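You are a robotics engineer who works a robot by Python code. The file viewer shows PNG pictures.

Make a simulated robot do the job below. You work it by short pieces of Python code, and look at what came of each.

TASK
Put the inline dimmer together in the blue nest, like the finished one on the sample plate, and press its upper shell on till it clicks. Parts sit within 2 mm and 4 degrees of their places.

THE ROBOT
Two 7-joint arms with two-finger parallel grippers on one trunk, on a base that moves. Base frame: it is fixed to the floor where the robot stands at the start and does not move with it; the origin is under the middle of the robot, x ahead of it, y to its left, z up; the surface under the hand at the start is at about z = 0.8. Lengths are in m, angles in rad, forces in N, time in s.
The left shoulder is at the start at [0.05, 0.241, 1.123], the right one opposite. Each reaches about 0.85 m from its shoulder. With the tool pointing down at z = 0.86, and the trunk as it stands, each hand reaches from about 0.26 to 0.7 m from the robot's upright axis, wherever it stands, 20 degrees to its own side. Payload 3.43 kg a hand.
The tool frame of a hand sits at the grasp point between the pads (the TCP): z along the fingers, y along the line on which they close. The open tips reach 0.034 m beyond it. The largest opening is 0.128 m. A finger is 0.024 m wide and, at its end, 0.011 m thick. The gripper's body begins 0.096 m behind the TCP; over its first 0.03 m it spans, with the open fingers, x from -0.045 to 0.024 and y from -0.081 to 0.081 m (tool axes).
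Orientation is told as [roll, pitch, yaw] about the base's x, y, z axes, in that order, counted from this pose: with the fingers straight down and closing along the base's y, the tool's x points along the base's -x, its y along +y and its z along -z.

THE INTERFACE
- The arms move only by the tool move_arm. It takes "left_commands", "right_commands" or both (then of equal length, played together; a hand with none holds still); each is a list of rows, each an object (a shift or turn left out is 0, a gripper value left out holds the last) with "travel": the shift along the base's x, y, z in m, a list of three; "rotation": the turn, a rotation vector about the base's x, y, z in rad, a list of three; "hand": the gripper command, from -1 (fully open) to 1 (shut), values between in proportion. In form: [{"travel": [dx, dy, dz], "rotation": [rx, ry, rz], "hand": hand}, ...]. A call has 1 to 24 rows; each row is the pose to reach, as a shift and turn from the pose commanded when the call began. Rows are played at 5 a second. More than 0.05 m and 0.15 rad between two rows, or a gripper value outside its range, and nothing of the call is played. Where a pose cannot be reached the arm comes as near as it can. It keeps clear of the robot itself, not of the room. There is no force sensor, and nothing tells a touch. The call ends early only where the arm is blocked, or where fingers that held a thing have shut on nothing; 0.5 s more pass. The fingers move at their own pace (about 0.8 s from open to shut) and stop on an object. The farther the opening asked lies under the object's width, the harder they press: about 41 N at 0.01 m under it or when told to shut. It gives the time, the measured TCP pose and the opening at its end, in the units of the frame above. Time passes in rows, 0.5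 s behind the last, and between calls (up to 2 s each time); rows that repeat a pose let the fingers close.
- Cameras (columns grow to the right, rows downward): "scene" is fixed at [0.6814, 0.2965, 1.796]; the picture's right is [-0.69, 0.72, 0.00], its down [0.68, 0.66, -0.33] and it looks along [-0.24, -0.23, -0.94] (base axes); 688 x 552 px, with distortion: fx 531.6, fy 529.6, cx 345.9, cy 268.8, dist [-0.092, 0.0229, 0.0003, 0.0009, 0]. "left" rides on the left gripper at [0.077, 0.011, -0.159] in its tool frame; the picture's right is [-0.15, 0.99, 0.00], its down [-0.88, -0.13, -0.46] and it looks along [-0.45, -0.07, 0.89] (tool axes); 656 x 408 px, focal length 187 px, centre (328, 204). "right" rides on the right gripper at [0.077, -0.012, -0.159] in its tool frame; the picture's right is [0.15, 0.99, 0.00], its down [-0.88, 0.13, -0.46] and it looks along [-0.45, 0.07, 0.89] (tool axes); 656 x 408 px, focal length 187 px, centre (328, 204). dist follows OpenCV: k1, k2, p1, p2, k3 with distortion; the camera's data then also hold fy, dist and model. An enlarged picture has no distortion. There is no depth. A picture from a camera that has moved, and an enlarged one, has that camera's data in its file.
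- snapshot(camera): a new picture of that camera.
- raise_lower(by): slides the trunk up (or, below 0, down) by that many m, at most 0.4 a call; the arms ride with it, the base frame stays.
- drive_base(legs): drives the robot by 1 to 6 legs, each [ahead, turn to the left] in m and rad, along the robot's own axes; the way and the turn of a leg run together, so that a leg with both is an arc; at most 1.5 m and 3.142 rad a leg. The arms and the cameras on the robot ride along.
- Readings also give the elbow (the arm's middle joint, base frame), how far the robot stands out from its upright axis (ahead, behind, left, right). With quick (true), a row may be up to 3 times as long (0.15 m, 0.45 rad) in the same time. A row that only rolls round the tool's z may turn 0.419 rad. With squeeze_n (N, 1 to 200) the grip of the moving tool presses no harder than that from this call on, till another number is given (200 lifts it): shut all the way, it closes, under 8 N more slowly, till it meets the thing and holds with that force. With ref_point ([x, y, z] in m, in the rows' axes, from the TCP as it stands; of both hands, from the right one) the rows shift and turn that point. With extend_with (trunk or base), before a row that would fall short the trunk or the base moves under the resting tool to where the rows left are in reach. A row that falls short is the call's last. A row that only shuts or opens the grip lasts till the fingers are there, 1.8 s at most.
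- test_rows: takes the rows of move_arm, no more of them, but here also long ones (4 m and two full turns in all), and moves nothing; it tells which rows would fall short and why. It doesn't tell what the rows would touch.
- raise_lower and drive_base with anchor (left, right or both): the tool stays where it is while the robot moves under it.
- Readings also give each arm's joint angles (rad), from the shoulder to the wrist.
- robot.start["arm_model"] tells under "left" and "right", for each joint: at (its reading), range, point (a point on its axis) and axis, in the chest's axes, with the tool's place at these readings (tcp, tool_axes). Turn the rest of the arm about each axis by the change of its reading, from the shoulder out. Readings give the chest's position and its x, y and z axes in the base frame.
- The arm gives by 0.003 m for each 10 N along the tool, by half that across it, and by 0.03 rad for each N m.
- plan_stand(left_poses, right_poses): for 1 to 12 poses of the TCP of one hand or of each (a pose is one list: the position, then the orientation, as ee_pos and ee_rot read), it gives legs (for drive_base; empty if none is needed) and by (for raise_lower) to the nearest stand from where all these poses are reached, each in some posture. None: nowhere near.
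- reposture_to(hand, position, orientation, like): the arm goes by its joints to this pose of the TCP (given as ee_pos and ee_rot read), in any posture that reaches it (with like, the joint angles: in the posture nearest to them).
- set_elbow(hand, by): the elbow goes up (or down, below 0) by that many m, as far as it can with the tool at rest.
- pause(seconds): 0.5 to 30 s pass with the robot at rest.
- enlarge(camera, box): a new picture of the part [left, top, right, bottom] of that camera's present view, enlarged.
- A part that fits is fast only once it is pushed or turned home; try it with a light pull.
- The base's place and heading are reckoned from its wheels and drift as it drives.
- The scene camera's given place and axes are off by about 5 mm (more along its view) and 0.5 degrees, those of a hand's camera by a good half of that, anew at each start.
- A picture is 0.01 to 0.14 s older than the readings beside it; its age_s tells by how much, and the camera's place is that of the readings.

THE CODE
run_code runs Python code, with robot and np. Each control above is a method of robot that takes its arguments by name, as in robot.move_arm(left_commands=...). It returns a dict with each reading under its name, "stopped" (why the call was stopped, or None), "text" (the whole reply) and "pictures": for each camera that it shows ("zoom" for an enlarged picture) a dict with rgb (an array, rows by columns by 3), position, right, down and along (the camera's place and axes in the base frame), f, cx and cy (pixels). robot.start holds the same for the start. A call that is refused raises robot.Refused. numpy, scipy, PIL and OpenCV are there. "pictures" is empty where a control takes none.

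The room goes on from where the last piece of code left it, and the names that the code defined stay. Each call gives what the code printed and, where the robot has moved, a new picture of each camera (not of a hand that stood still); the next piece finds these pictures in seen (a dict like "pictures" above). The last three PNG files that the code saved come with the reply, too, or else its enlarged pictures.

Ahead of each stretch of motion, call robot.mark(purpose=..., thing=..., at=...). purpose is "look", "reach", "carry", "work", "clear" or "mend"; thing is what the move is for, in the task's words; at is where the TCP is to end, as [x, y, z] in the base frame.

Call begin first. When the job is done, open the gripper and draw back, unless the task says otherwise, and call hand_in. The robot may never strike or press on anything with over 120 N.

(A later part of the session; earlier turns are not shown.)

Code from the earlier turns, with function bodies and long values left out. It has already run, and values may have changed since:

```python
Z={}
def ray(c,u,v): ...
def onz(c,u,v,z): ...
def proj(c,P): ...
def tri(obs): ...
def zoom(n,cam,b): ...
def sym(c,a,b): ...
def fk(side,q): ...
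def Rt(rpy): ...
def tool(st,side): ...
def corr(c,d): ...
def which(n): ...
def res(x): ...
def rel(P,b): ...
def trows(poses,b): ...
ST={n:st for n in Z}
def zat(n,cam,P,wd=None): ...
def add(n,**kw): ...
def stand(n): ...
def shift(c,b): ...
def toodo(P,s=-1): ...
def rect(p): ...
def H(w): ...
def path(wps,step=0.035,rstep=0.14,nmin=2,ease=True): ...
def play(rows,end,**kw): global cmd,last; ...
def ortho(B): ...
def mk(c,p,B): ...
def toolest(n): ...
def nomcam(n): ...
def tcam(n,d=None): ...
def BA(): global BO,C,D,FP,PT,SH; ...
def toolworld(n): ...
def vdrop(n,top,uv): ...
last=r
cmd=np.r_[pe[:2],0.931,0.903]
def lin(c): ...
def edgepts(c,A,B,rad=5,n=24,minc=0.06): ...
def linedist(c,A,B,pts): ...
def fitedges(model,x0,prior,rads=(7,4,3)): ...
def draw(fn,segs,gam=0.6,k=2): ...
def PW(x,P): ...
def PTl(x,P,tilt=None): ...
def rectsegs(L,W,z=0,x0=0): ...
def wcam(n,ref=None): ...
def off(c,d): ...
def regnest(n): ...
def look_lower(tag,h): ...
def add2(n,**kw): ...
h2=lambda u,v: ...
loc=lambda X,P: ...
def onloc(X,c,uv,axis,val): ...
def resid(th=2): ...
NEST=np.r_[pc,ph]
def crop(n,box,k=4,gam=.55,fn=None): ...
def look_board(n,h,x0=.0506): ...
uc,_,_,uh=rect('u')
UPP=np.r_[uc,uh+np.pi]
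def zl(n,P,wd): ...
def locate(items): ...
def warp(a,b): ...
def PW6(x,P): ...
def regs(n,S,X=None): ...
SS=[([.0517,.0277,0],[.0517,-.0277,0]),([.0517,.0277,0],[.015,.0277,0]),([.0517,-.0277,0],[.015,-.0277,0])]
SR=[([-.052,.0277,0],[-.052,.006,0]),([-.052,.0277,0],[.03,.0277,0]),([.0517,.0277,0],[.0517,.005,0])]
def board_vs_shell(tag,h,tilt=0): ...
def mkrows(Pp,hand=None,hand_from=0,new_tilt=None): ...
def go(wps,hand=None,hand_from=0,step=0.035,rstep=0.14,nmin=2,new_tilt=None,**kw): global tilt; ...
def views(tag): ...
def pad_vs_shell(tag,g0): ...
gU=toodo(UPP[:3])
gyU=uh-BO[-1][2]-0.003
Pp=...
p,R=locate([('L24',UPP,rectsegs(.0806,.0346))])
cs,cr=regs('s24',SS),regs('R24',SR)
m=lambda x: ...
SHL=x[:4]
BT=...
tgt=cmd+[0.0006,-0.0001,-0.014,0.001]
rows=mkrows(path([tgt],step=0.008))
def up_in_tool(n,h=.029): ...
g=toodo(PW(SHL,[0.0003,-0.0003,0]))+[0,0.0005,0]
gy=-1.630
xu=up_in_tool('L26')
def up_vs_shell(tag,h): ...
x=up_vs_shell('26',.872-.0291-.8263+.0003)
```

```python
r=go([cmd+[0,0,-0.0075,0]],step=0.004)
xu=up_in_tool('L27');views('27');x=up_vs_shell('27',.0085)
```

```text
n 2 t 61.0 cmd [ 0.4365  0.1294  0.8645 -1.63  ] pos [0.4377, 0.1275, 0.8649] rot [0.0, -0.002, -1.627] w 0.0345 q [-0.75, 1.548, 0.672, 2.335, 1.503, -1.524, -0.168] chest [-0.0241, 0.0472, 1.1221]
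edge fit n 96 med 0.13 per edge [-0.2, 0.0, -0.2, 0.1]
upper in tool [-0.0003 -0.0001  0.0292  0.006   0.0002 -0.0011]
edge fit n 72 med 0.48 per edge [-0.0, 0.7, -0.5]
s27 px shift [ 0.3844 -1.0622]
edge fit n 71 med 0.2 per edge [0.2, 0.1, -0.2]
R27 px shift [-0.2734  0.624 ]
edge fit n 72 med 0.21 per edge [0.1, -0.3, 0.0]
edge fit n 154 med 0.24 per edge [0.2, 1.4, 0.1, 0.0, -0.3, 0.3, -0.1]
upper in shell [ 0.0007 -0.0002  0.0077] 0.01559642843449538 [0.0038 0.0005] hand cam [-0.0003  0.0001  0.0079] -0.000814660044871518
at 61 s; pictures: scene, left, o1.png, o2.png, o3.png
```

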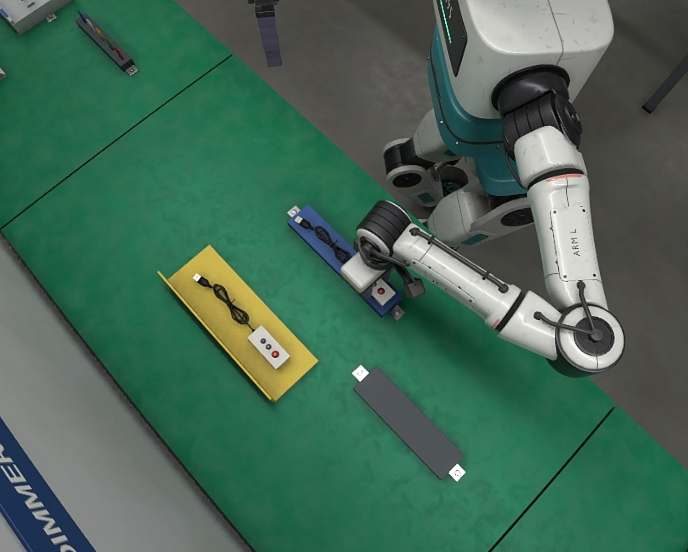

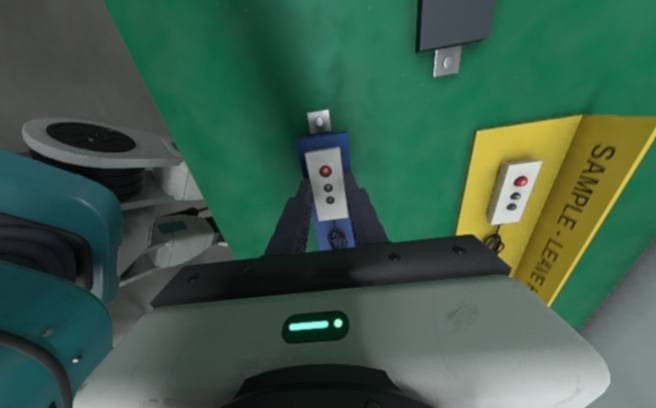

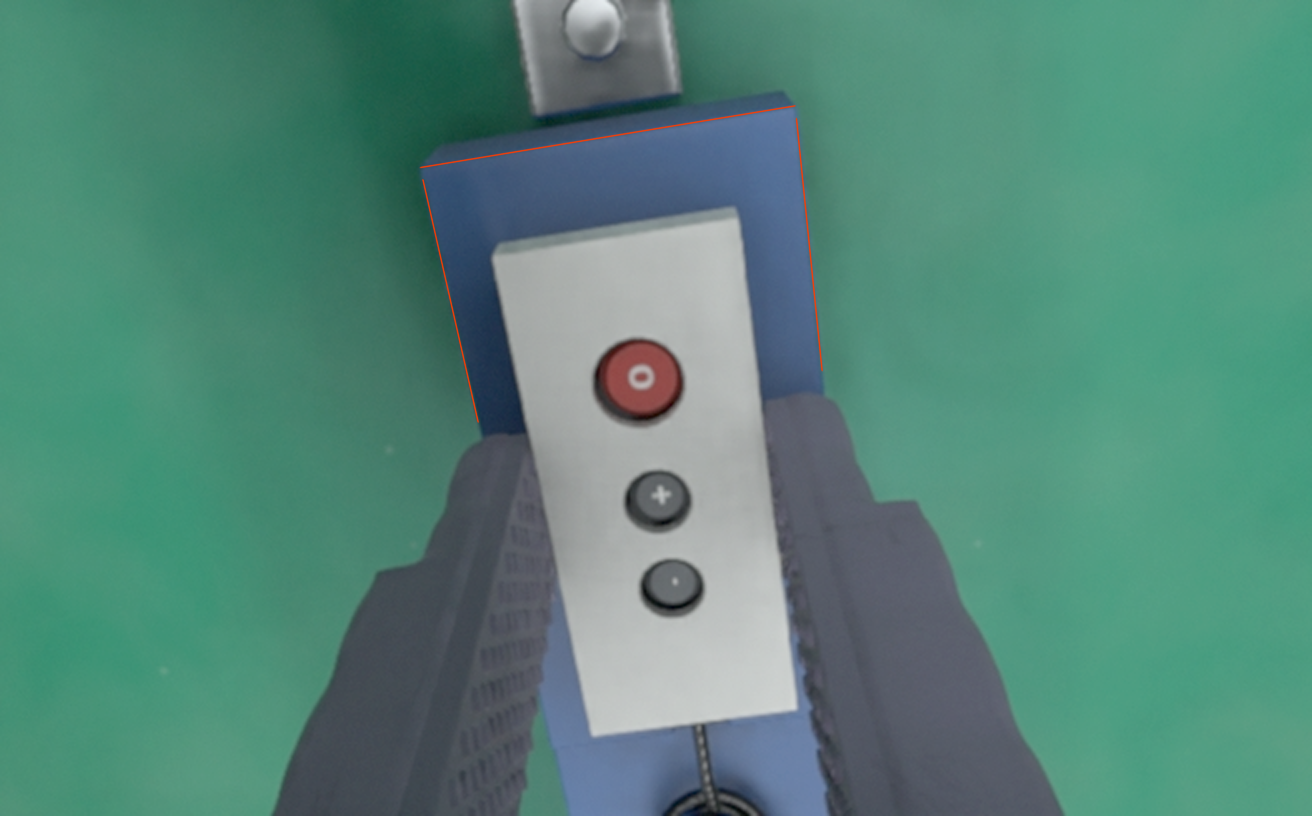

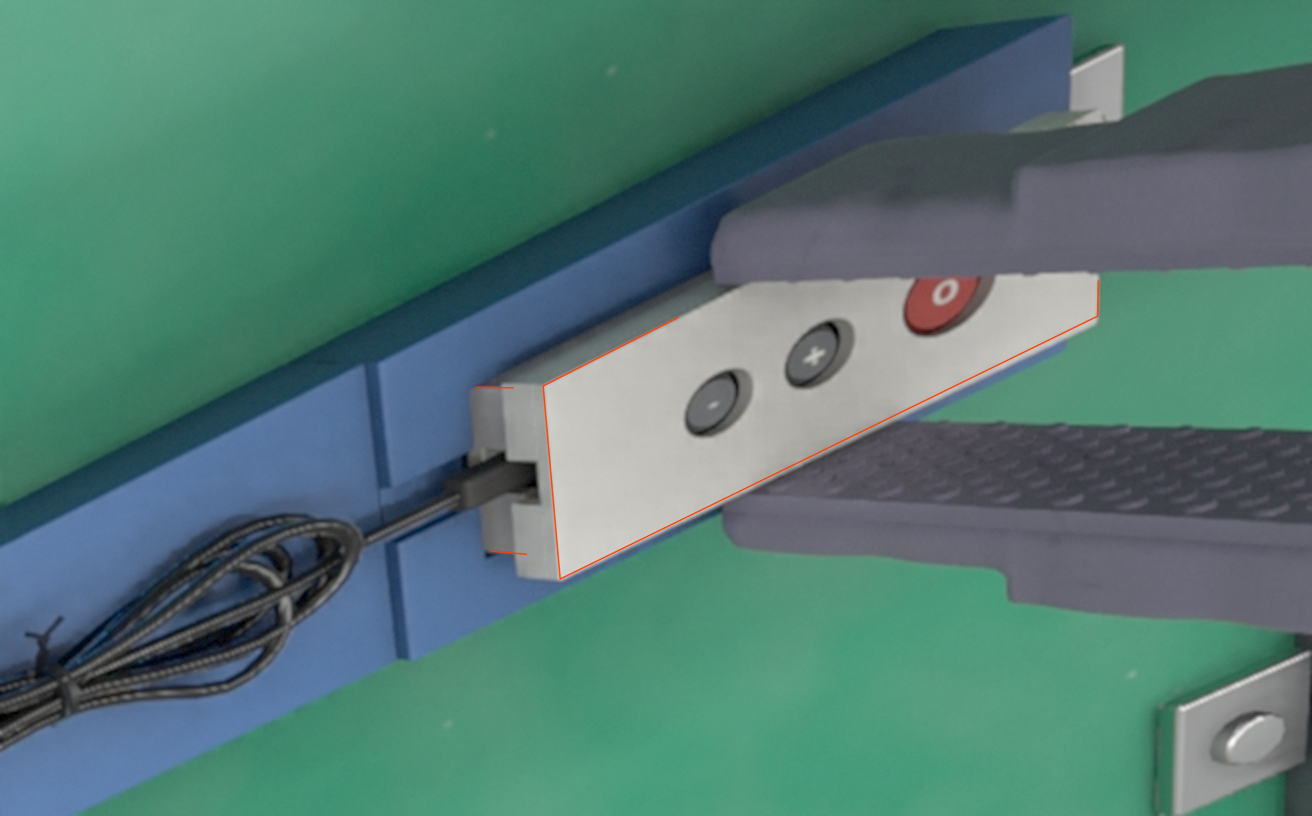

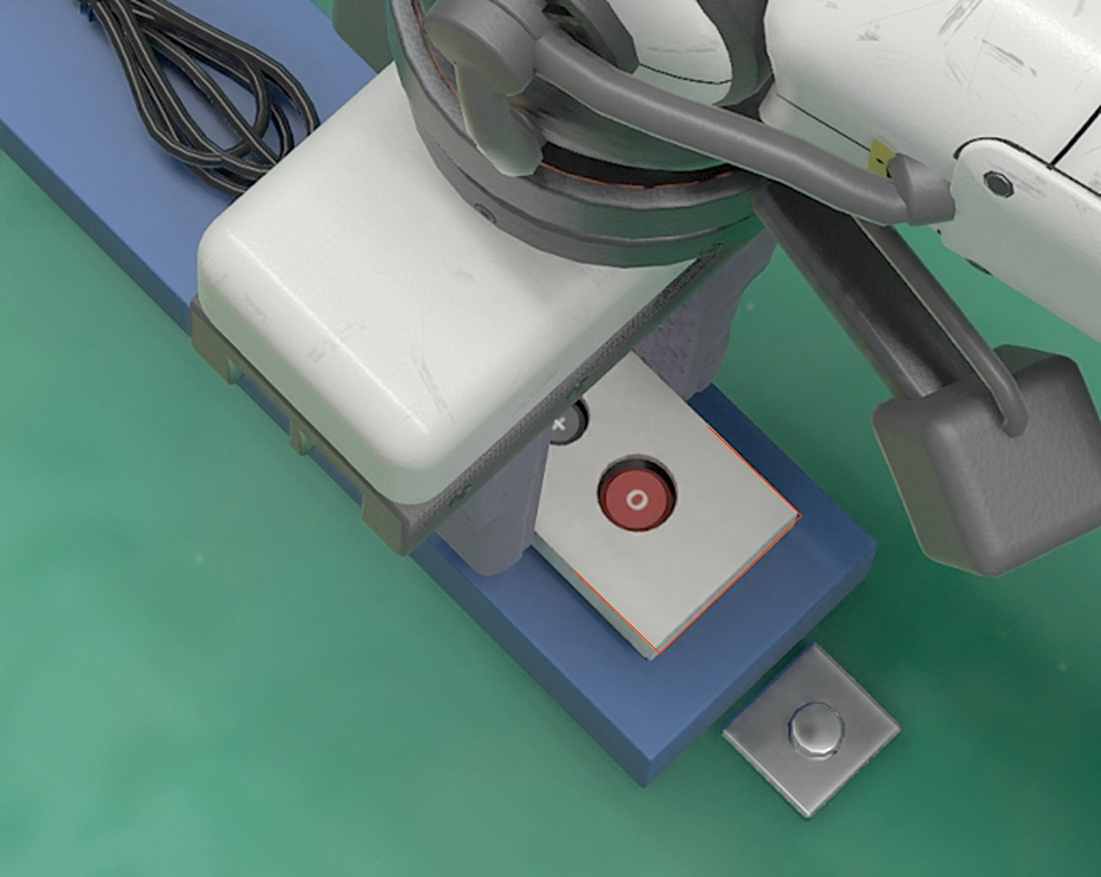

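```python
Pp=np.array([cmd+[0.0002,0.0003,-0.0003,0],cmd+[0.0002,0.0003,-0.003,0],cmd+[0.0002,0.0003,-0.0058,0]])
robot.mark(purpose='work',thing='upper shell',at=[float(v) for v in Pp[-1][:3]])
r=play(mkrows(Pp),Pp[-1])
xu=up_in_tool('L28');views('28');x=up_vs_shell('28',.003)
```

```text
n 3 t 61.9 cmd [ 0.4367  0.1297  0.8587 -1.63  ] pos [0.4377, 0.1283, 0.861] rot [0.0, -0.002, -1.627] w 0.0345 q [-0.757, 1.55, 0.663, 2.335, 1.491, -1.511, -0.168] chest [-0.0241, 0.0472, 1.1221]
edge fit n 96 med 0.15 per edge [-0.2, 0.0, -0.2, 0.1]
upper in tool [-0.0003 -0.0001  0.0292  0.0059  0.0002 -0.001 ]
edge fit n 72 med 0.47 per edge [-0.0, 0.5, -0.5]
s28 px shift [ 0.3626 -1.0934]
edge fit n 71 med 0.14 per edge [0.1, 0.1, -0.1]
R28 px shift [-0.1436  0.6067]
edge fit n 72 med 0.19 per edge [-0.1, 0.2, 0.0]
edge fit n 168 med 0.13 per edge [0.0, 0.5, -0.1, -0.1, -0.1, 0.4, -0.1]
upper in shell [-0.0002 -0.      0.0047] 0.0038192541276957925 [0.0007 0.001 ] hand cam [-0.0003  0.0002  0.0036] -0.0008983155047337377
at 62 s; pictures: scene, left, o1.png, o2.png, o3.png
```

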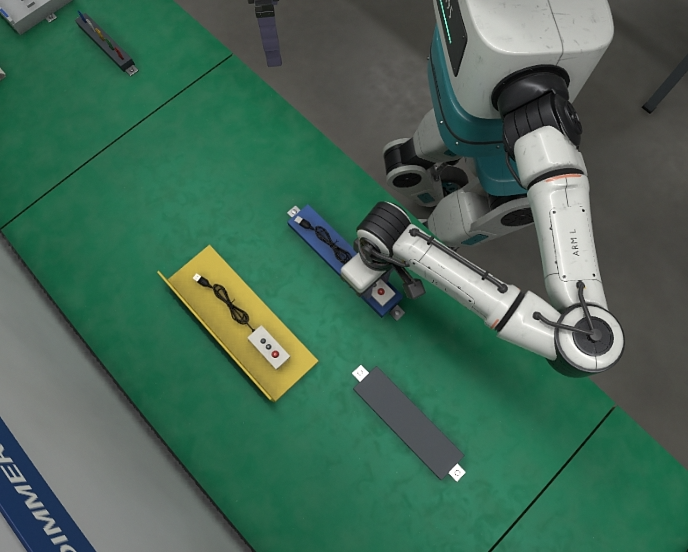

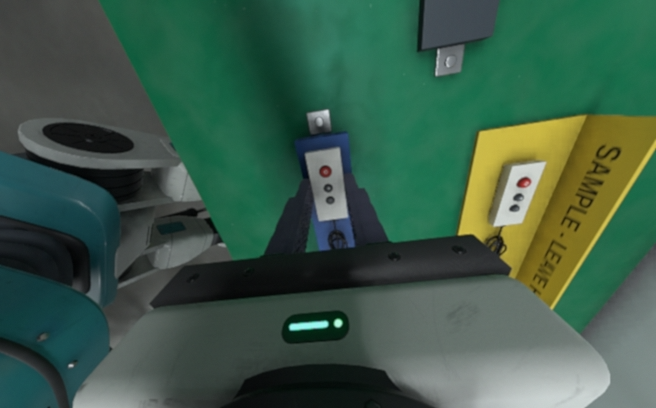

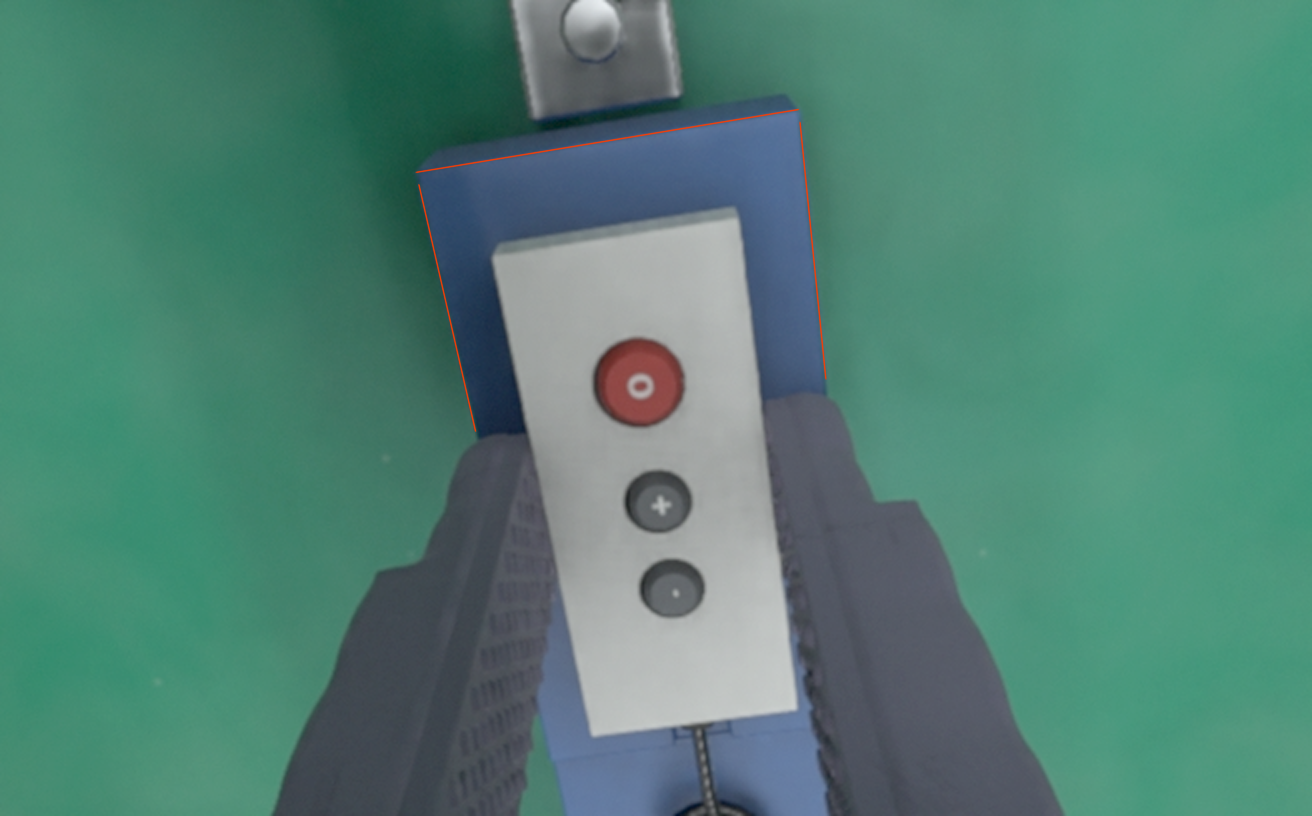

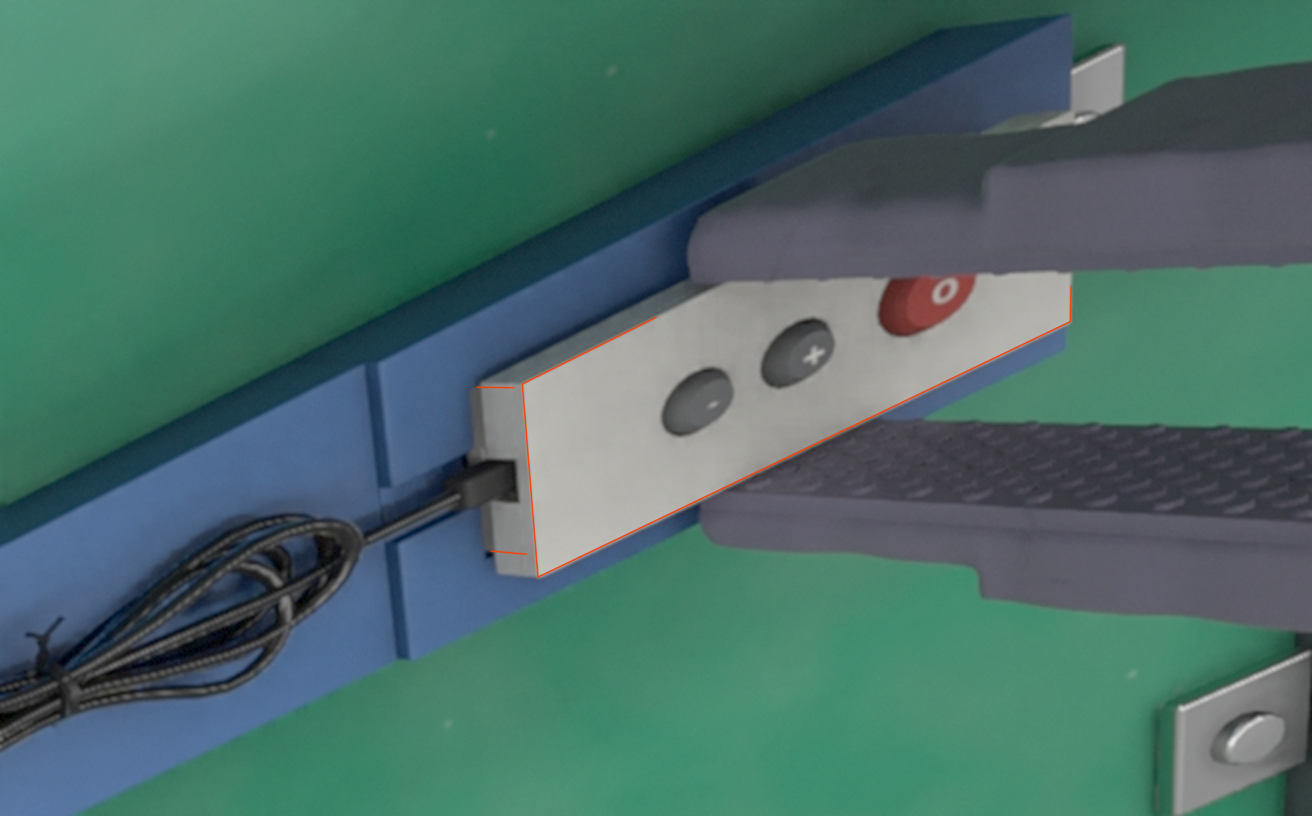

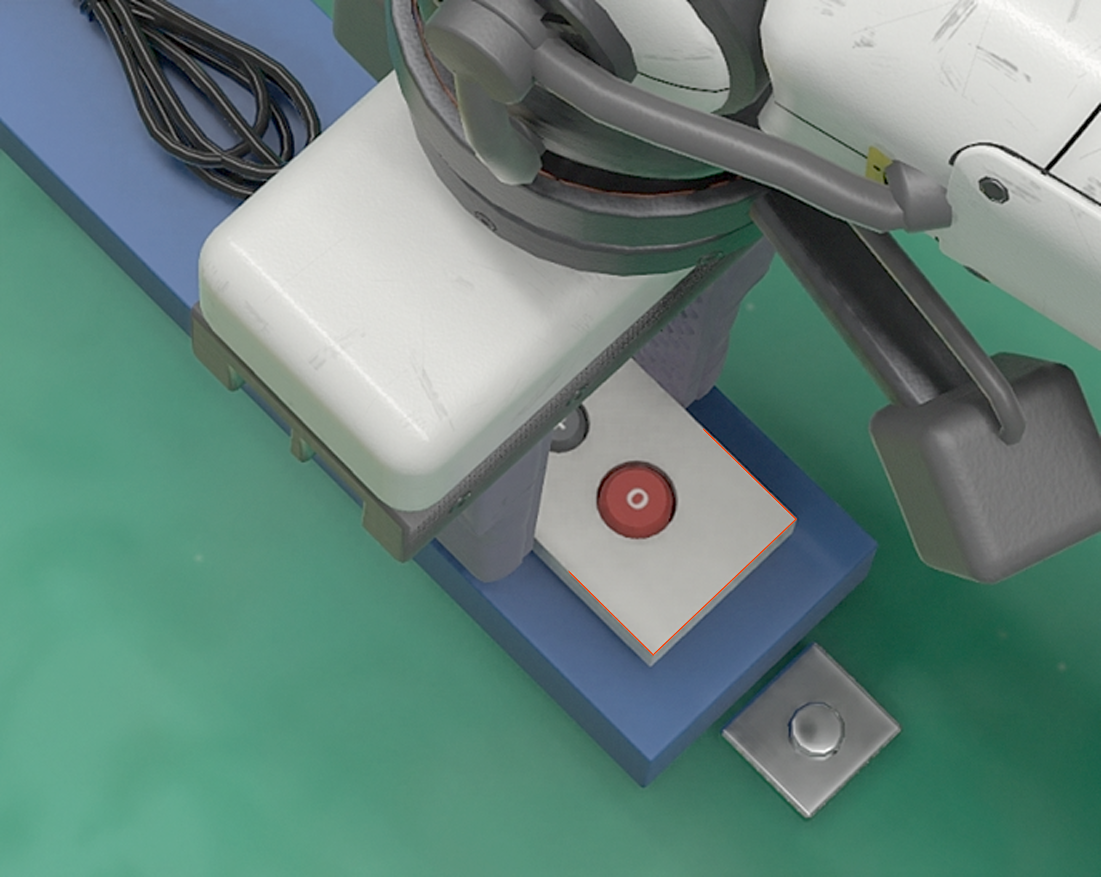

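```python
z_seat=cmd[2]-0.0005
Pp=np.array([cmd+[0,0,-0.002*i,0] for i in(1,2,3,4)])
robot.mark(purpose='work',thing='upper shell',at=[float(cmd[0]),float(cmd[1]),float(z_seat)])
r=play(mkrows(Pp),Pp[-1])
xu=up_in_tool('L29');views('29');x=up_vs_shell('29',.003)
```

```text
n 4 t 62.9 cmd [ 0.4367  0.1297  0.8507 -1.63  ] pos [0.4369, 0.1278, 0.8577] rot [0.002, 0.0, -1.627] w 0.0345 q [-0.763, 1.555, 0.653, 2.33, 1.484, -1.497, -0.168] chest [-0.025, 0.047, 1.1216]
edge fit n 96 med 0.14 per edge [-0.2, 0.0, -0.2, 0.1]
upper in tool [-0.0003 -0.0001  0.0292  0.006   0.0002 -0.001 ]
edge fit n 72 med 0.48 per edge [-0.0, 0.6, -0.5]
s29 px shift [ 0.3423 -1.1039]
edge fit n 71 med 0.25 per edge [-0.2, 0.1, 0.4]
R29 px shift [-1.554   3.6327]
edge fit n 72 med 0.21 per edge [0.2, -0.3, -0.0]
edge fit n 168 med 0.11 per edge [0.0, 0.4, -0.1, -0.1, -0.1, 0.2, -0.1]
upper in shell [-0.0002 -0.0001  0.0022] 0.002453073186703403 [-0.0004  0.0028] hand cam [-0.0002 -0.0001  0.002 ] -0.0006334431862746737
at 63 s; pictures: scene, o1.png, o2.png, o3.png
```

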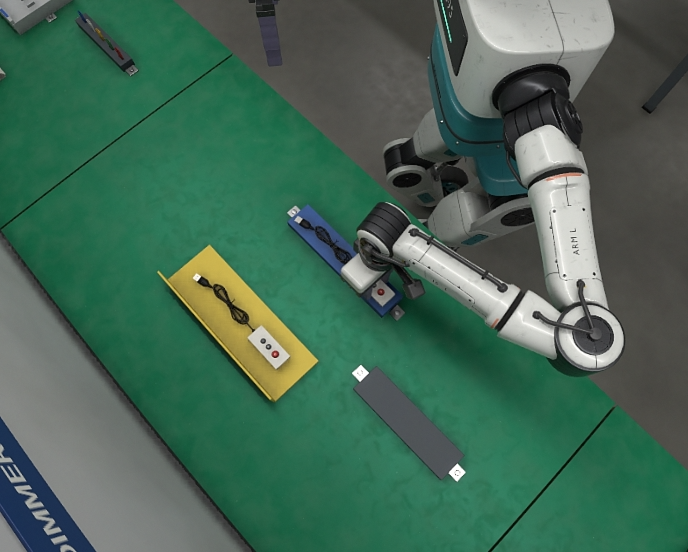

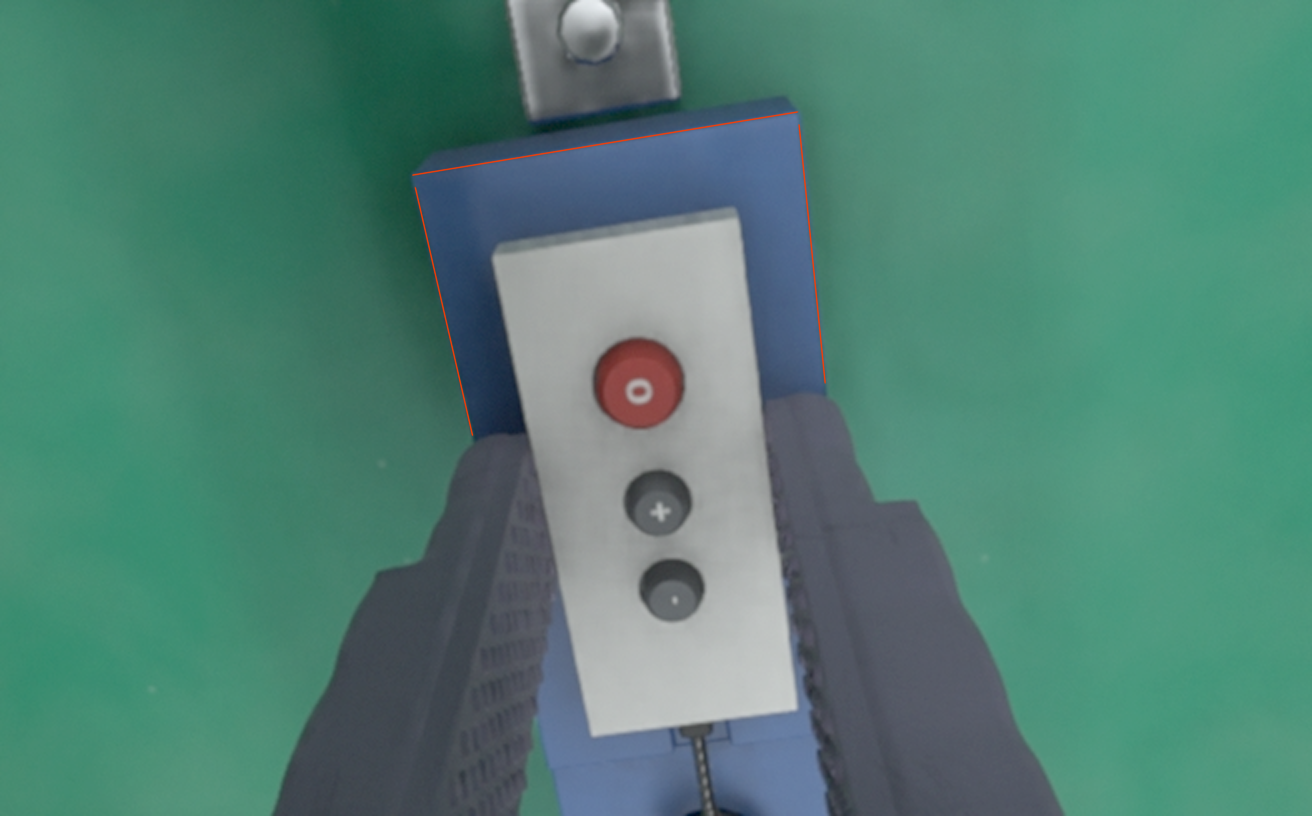

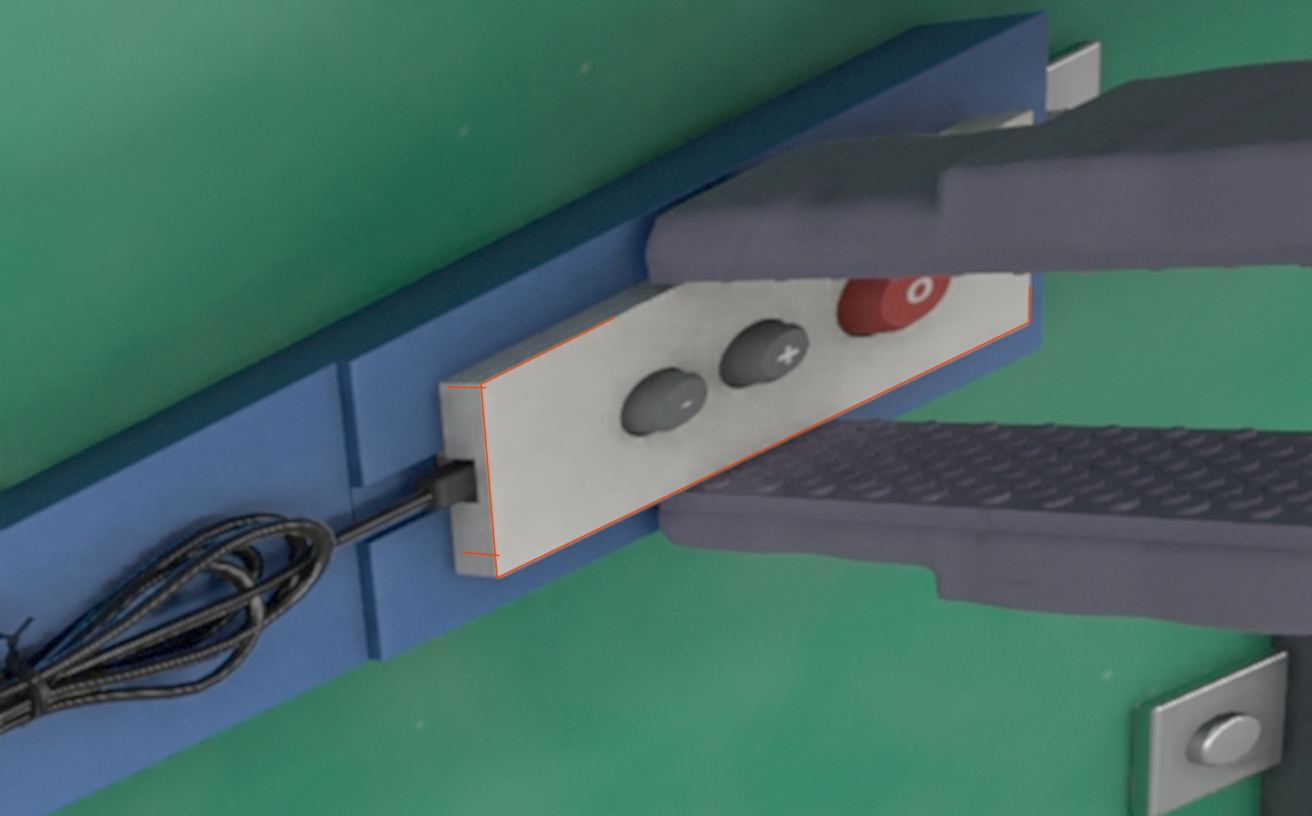

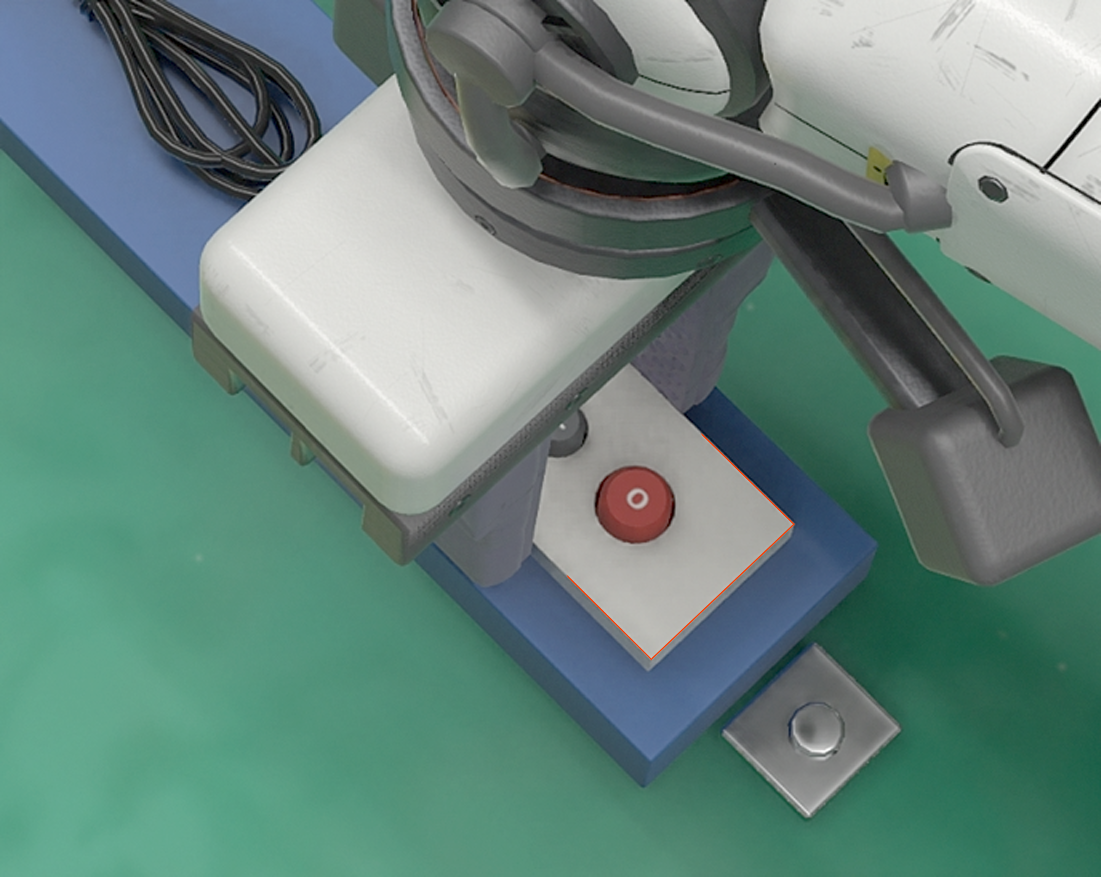

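```python
Pp=np.array([np.r_[cmd[:2],z,cmd[3]] for z in(0.855,0.8585,0.8606)])
robot.mark(purpose='work',thing='upper shell',at=[float(v) for v in Pp[-1][:3]])
r=play(mkrows(Pp),Pp[-1])
xu=up_in_tool('L30');views('30');x=up_vs_shell('30',.0042)
a=Z['L29']['rgb'].mean(2);b=Z['L30']['rgb'].mean(2);c_=Z['L28']['rgb'].mean(2)
for nm,im in(('before press',c_),('pressed',a),('pulled',b)):
    w=np.maximum(im[246:262,322:338]-np.percentile(im[246:262,322:338],80),0);print(nm,(w.sum(1)@np.arange(16))/w.sum())
```

```text
n 3 t 63.7 cmd [ 0.4367  0.1297  0.8606 -1.63  ] pos [0.4367, 0.1279, 0.8617] rot [0.0, -0.002, -1.627] w 0.0345 q [-0.749, 1.55, 0.658, 2.335, 1.496, -1.513, -0.166] chest [-0.0238, 0.0475, 1.1222]
edge fit n 96 med 0.13 per edge [-0.2, 0.0, -0.2, 0.1]
upper in tool [-0.0003 -0.0001  0.0292  0.006   0.0002 -0.001 ]
edge fit n 72 med 0.49 per edge [-0.0, 0.6, -0.5]
s30 px shift [ 0.3792 -1.1026]
edge fit n 70 med 0.12 per edge [0.0, 0.1, -0.0]
R30 px shift [-1.0305  0.7082]
edge fit n 72 med 0.17 per edge [-0.0, 0.0, -0.0]
edge fit n 168 med 0.11 per edge [0.0, 0.5, -0.1, -0.1, -0.1, 0.3, -0.1]
upper in shell [-0.0003 -0.0004  0.0057] 0.004290011803308902 [-0.0003  0.0021] hand cam [-0.0004 -0.0001  0.0046] -9.882679877271094e-05
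before press 6.302554027504912
pressed 9.444098775034027
pulled 9.39995687796464
at 64 s; pictures: scene, left, o1.png, o2.png, o3.png
```

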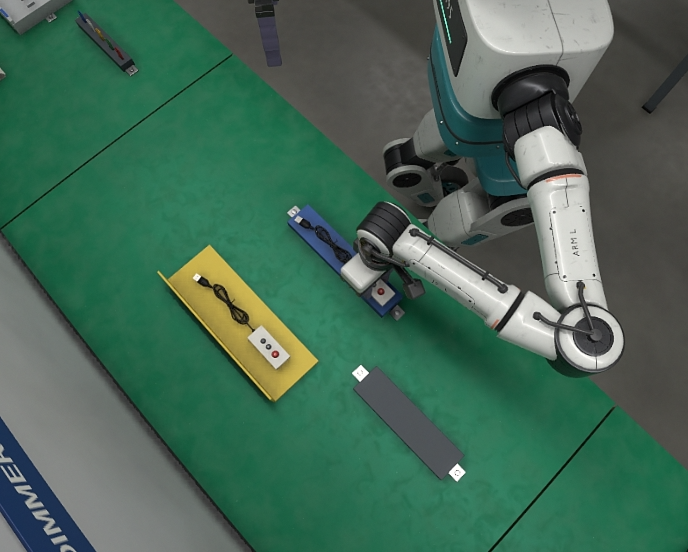

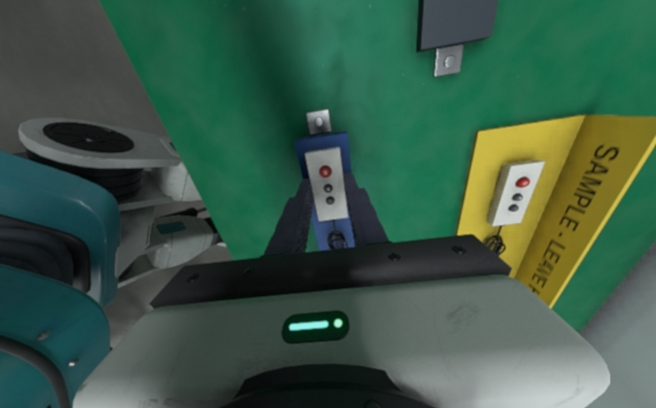

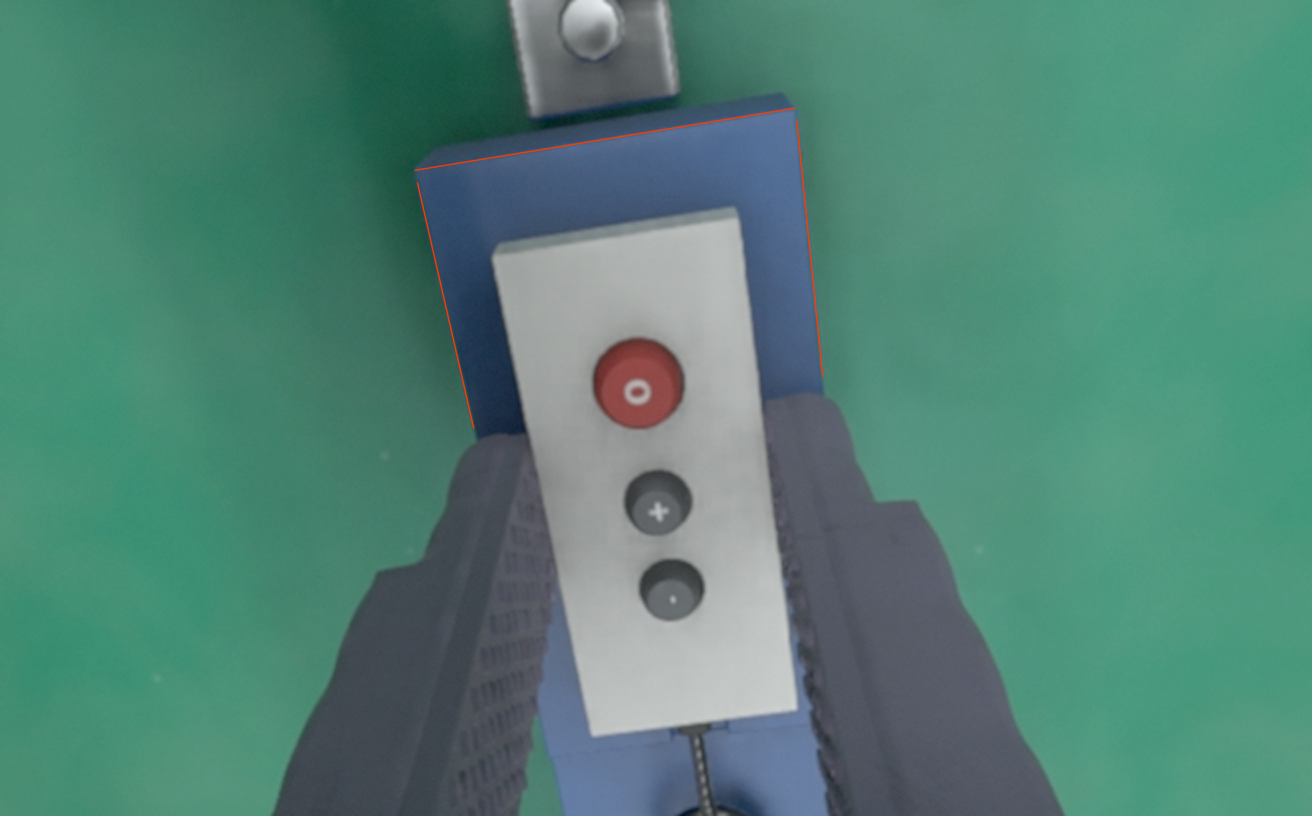

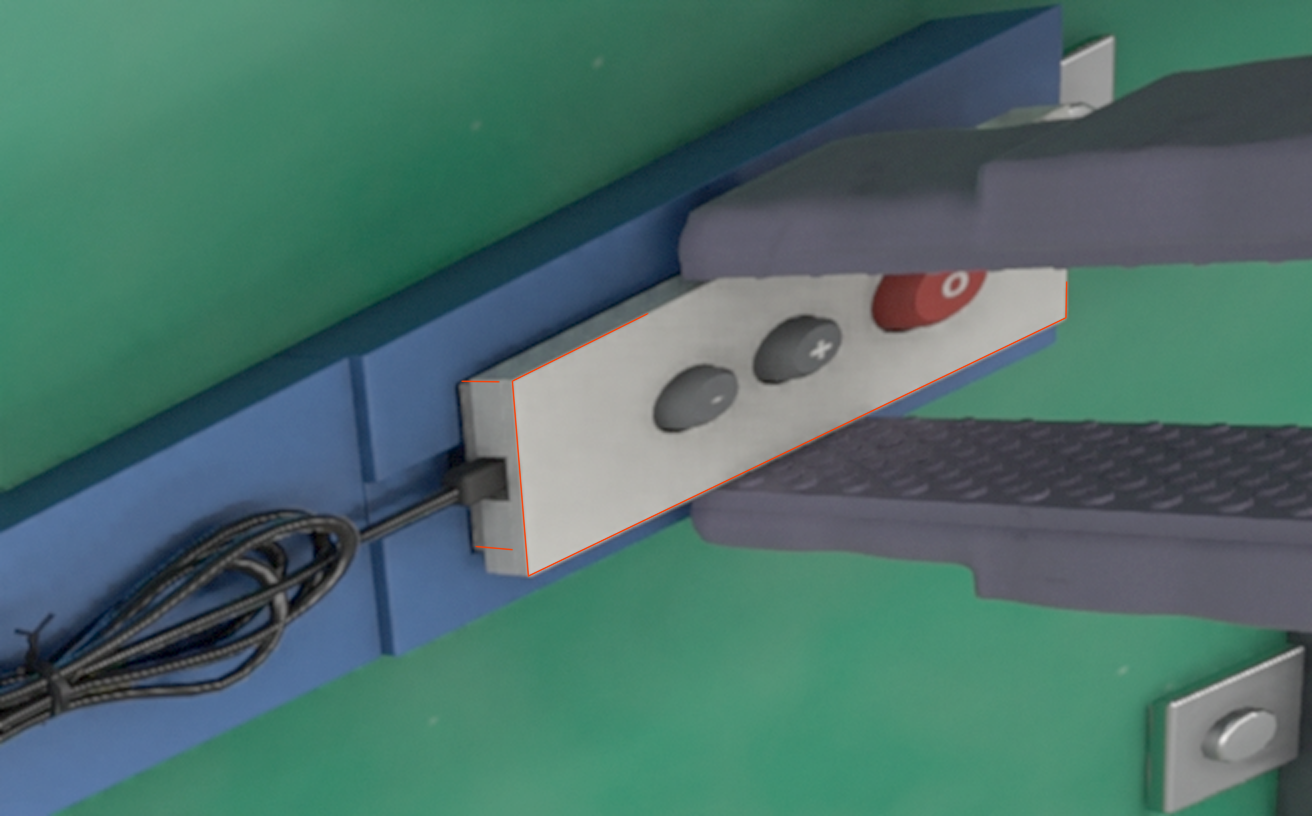

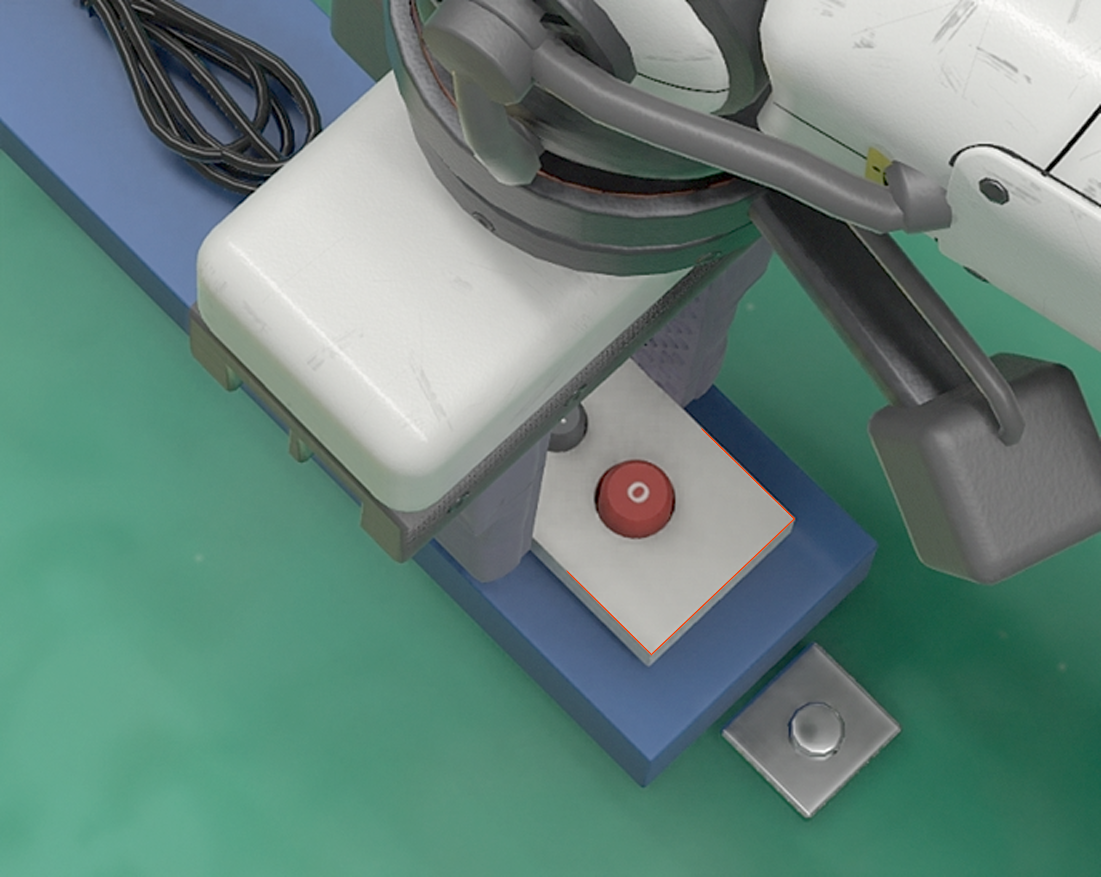

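```python
tgt=cmd+[0,0,-0.0042,0]
robot.mark(purpose='carry',thing='inline dimmer',at=[float(v) for v in tgt[:3]])
r=go([tgt],step=0.003)
xu=up_in_tool('L31');views('31');x=up_vs_shell('31',.0023)
assert loc(SHL,x[:3])[2]<0.003
end=cmd+[0.01,0.06,0.13,0]
robot.mark(purpose='clear',thing='inline dimmer',at=[float(v) for v in end[:3]])
Pp=path([cmd+[0,0,0.035,0],end])
rows=[{'hand':H(0.06)}]+mkrows(Pp,hand=-1.0,hand_from=1);t=robot.test_rows(left_commands=rows)['text'];print(t);assert 'every row' in t
r=play(rows,Pp[-1])
views('32');cs,cr=regs('s32',SS),regs('R32',SR[:2]+[([.0517,.0277,0],[.0517,.015,0])])
m=lambda x:[(c,PW6(x,A),PW6(x,B)) for c in(cs,cr) for A,B in rectsegs(.0806,.0346)]
x=fitedges(m,x,[.002,.002,.002,.02,.02,.02],rads=(3,2.5,2.5));print('final: in nest',loc(NEST,x[:3]),x[3]-NEST[3],x[4:],'over rim',x[2]-SHL[2])
zoom('all','scene',[180,190,420,400]);crop('s32',(0,0,688,548),1,.8);crop('R32',(0,0,656,408),2,.6);crop('all',(0,0,688,548),1.5,.8)
```

```text
n 2 t 64.5 cmd [ 0.4367  0.1297  0.8564 -1.63  ] pos [0.4364, 0.1279, 0.8584] rot [0.002, 0.0, -1.627] w 0.0345 q [-0.754, 1.55, 0.651, 2.335, 1.485, -1.504, -0.166] chest [-0.024, 0.0475, 1.1224]
edge fit n 96 med 0.15 per edge [-0.2, 0.0, -0.2, 0.1]
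upper in tool [-0.0003 -0.0001  0.0292  0.0059  0.0002 -0.001 ]
edge fit n 72 med 0.48 per edge [-0.0, 0.6, -0.5]
s31 px shift [ 0.3385 -1.0983]
edge fit n 69 med 0.09 per edge [-0.0, 0.0, 0.1]
R31 px shift [-0.9964  1.3839]
edge fit n 72 med 0.11 per edge [0.0, -0.1, -0.0]
edge fit n 168 med 0.12 per edge [0.0, 0.4, -0.1, -0.1, -0.1, 0.3, -0.1]
upper in shell [ 0.0001 -0.      0.0026] 0.0030909348442111906 [-0.0007  0.001 ] hand cam [0.0001 0.0001 0.002 ] 0.0004917601488183543
every row is in reach
n 7 t 66.9 cmd [ 0.4467  0.1897  0.9864 -1.63  ] pos [0.4479, 0.187, 0.9888] rot [-0.002, -0.002, -1.627] w 0.1284 q [-0.705, 1.405, 1.183, 2.264, 1.784, -2.011, -0.318] chest [-0.0239, 0.0476, 1.1222]
edge fit n 51 med 0.14 per edge [-0.0, -0.1, 0.2]
s32 px shift [ 0.3221 -1.1247]
edge fit n 70 med 0.09 per edge [-0.1, 0.0, 0.1]
R32 px shift [-1.3466  1.6742]
edge fit n 163 med 0.16 per edge [-0.1, -0.4, -0.0, -0.0, -0.2, -0.0, -0.2, -0.0]
final: in nest [0.0003 0.0001 0.0099] 0.0002844718211028052 [-0.0051 -0.0006] over rim 0.0027703252941719825
at 67 s; pictures: scene, left, s32_c.png, R32_c.png, all_c.png
```

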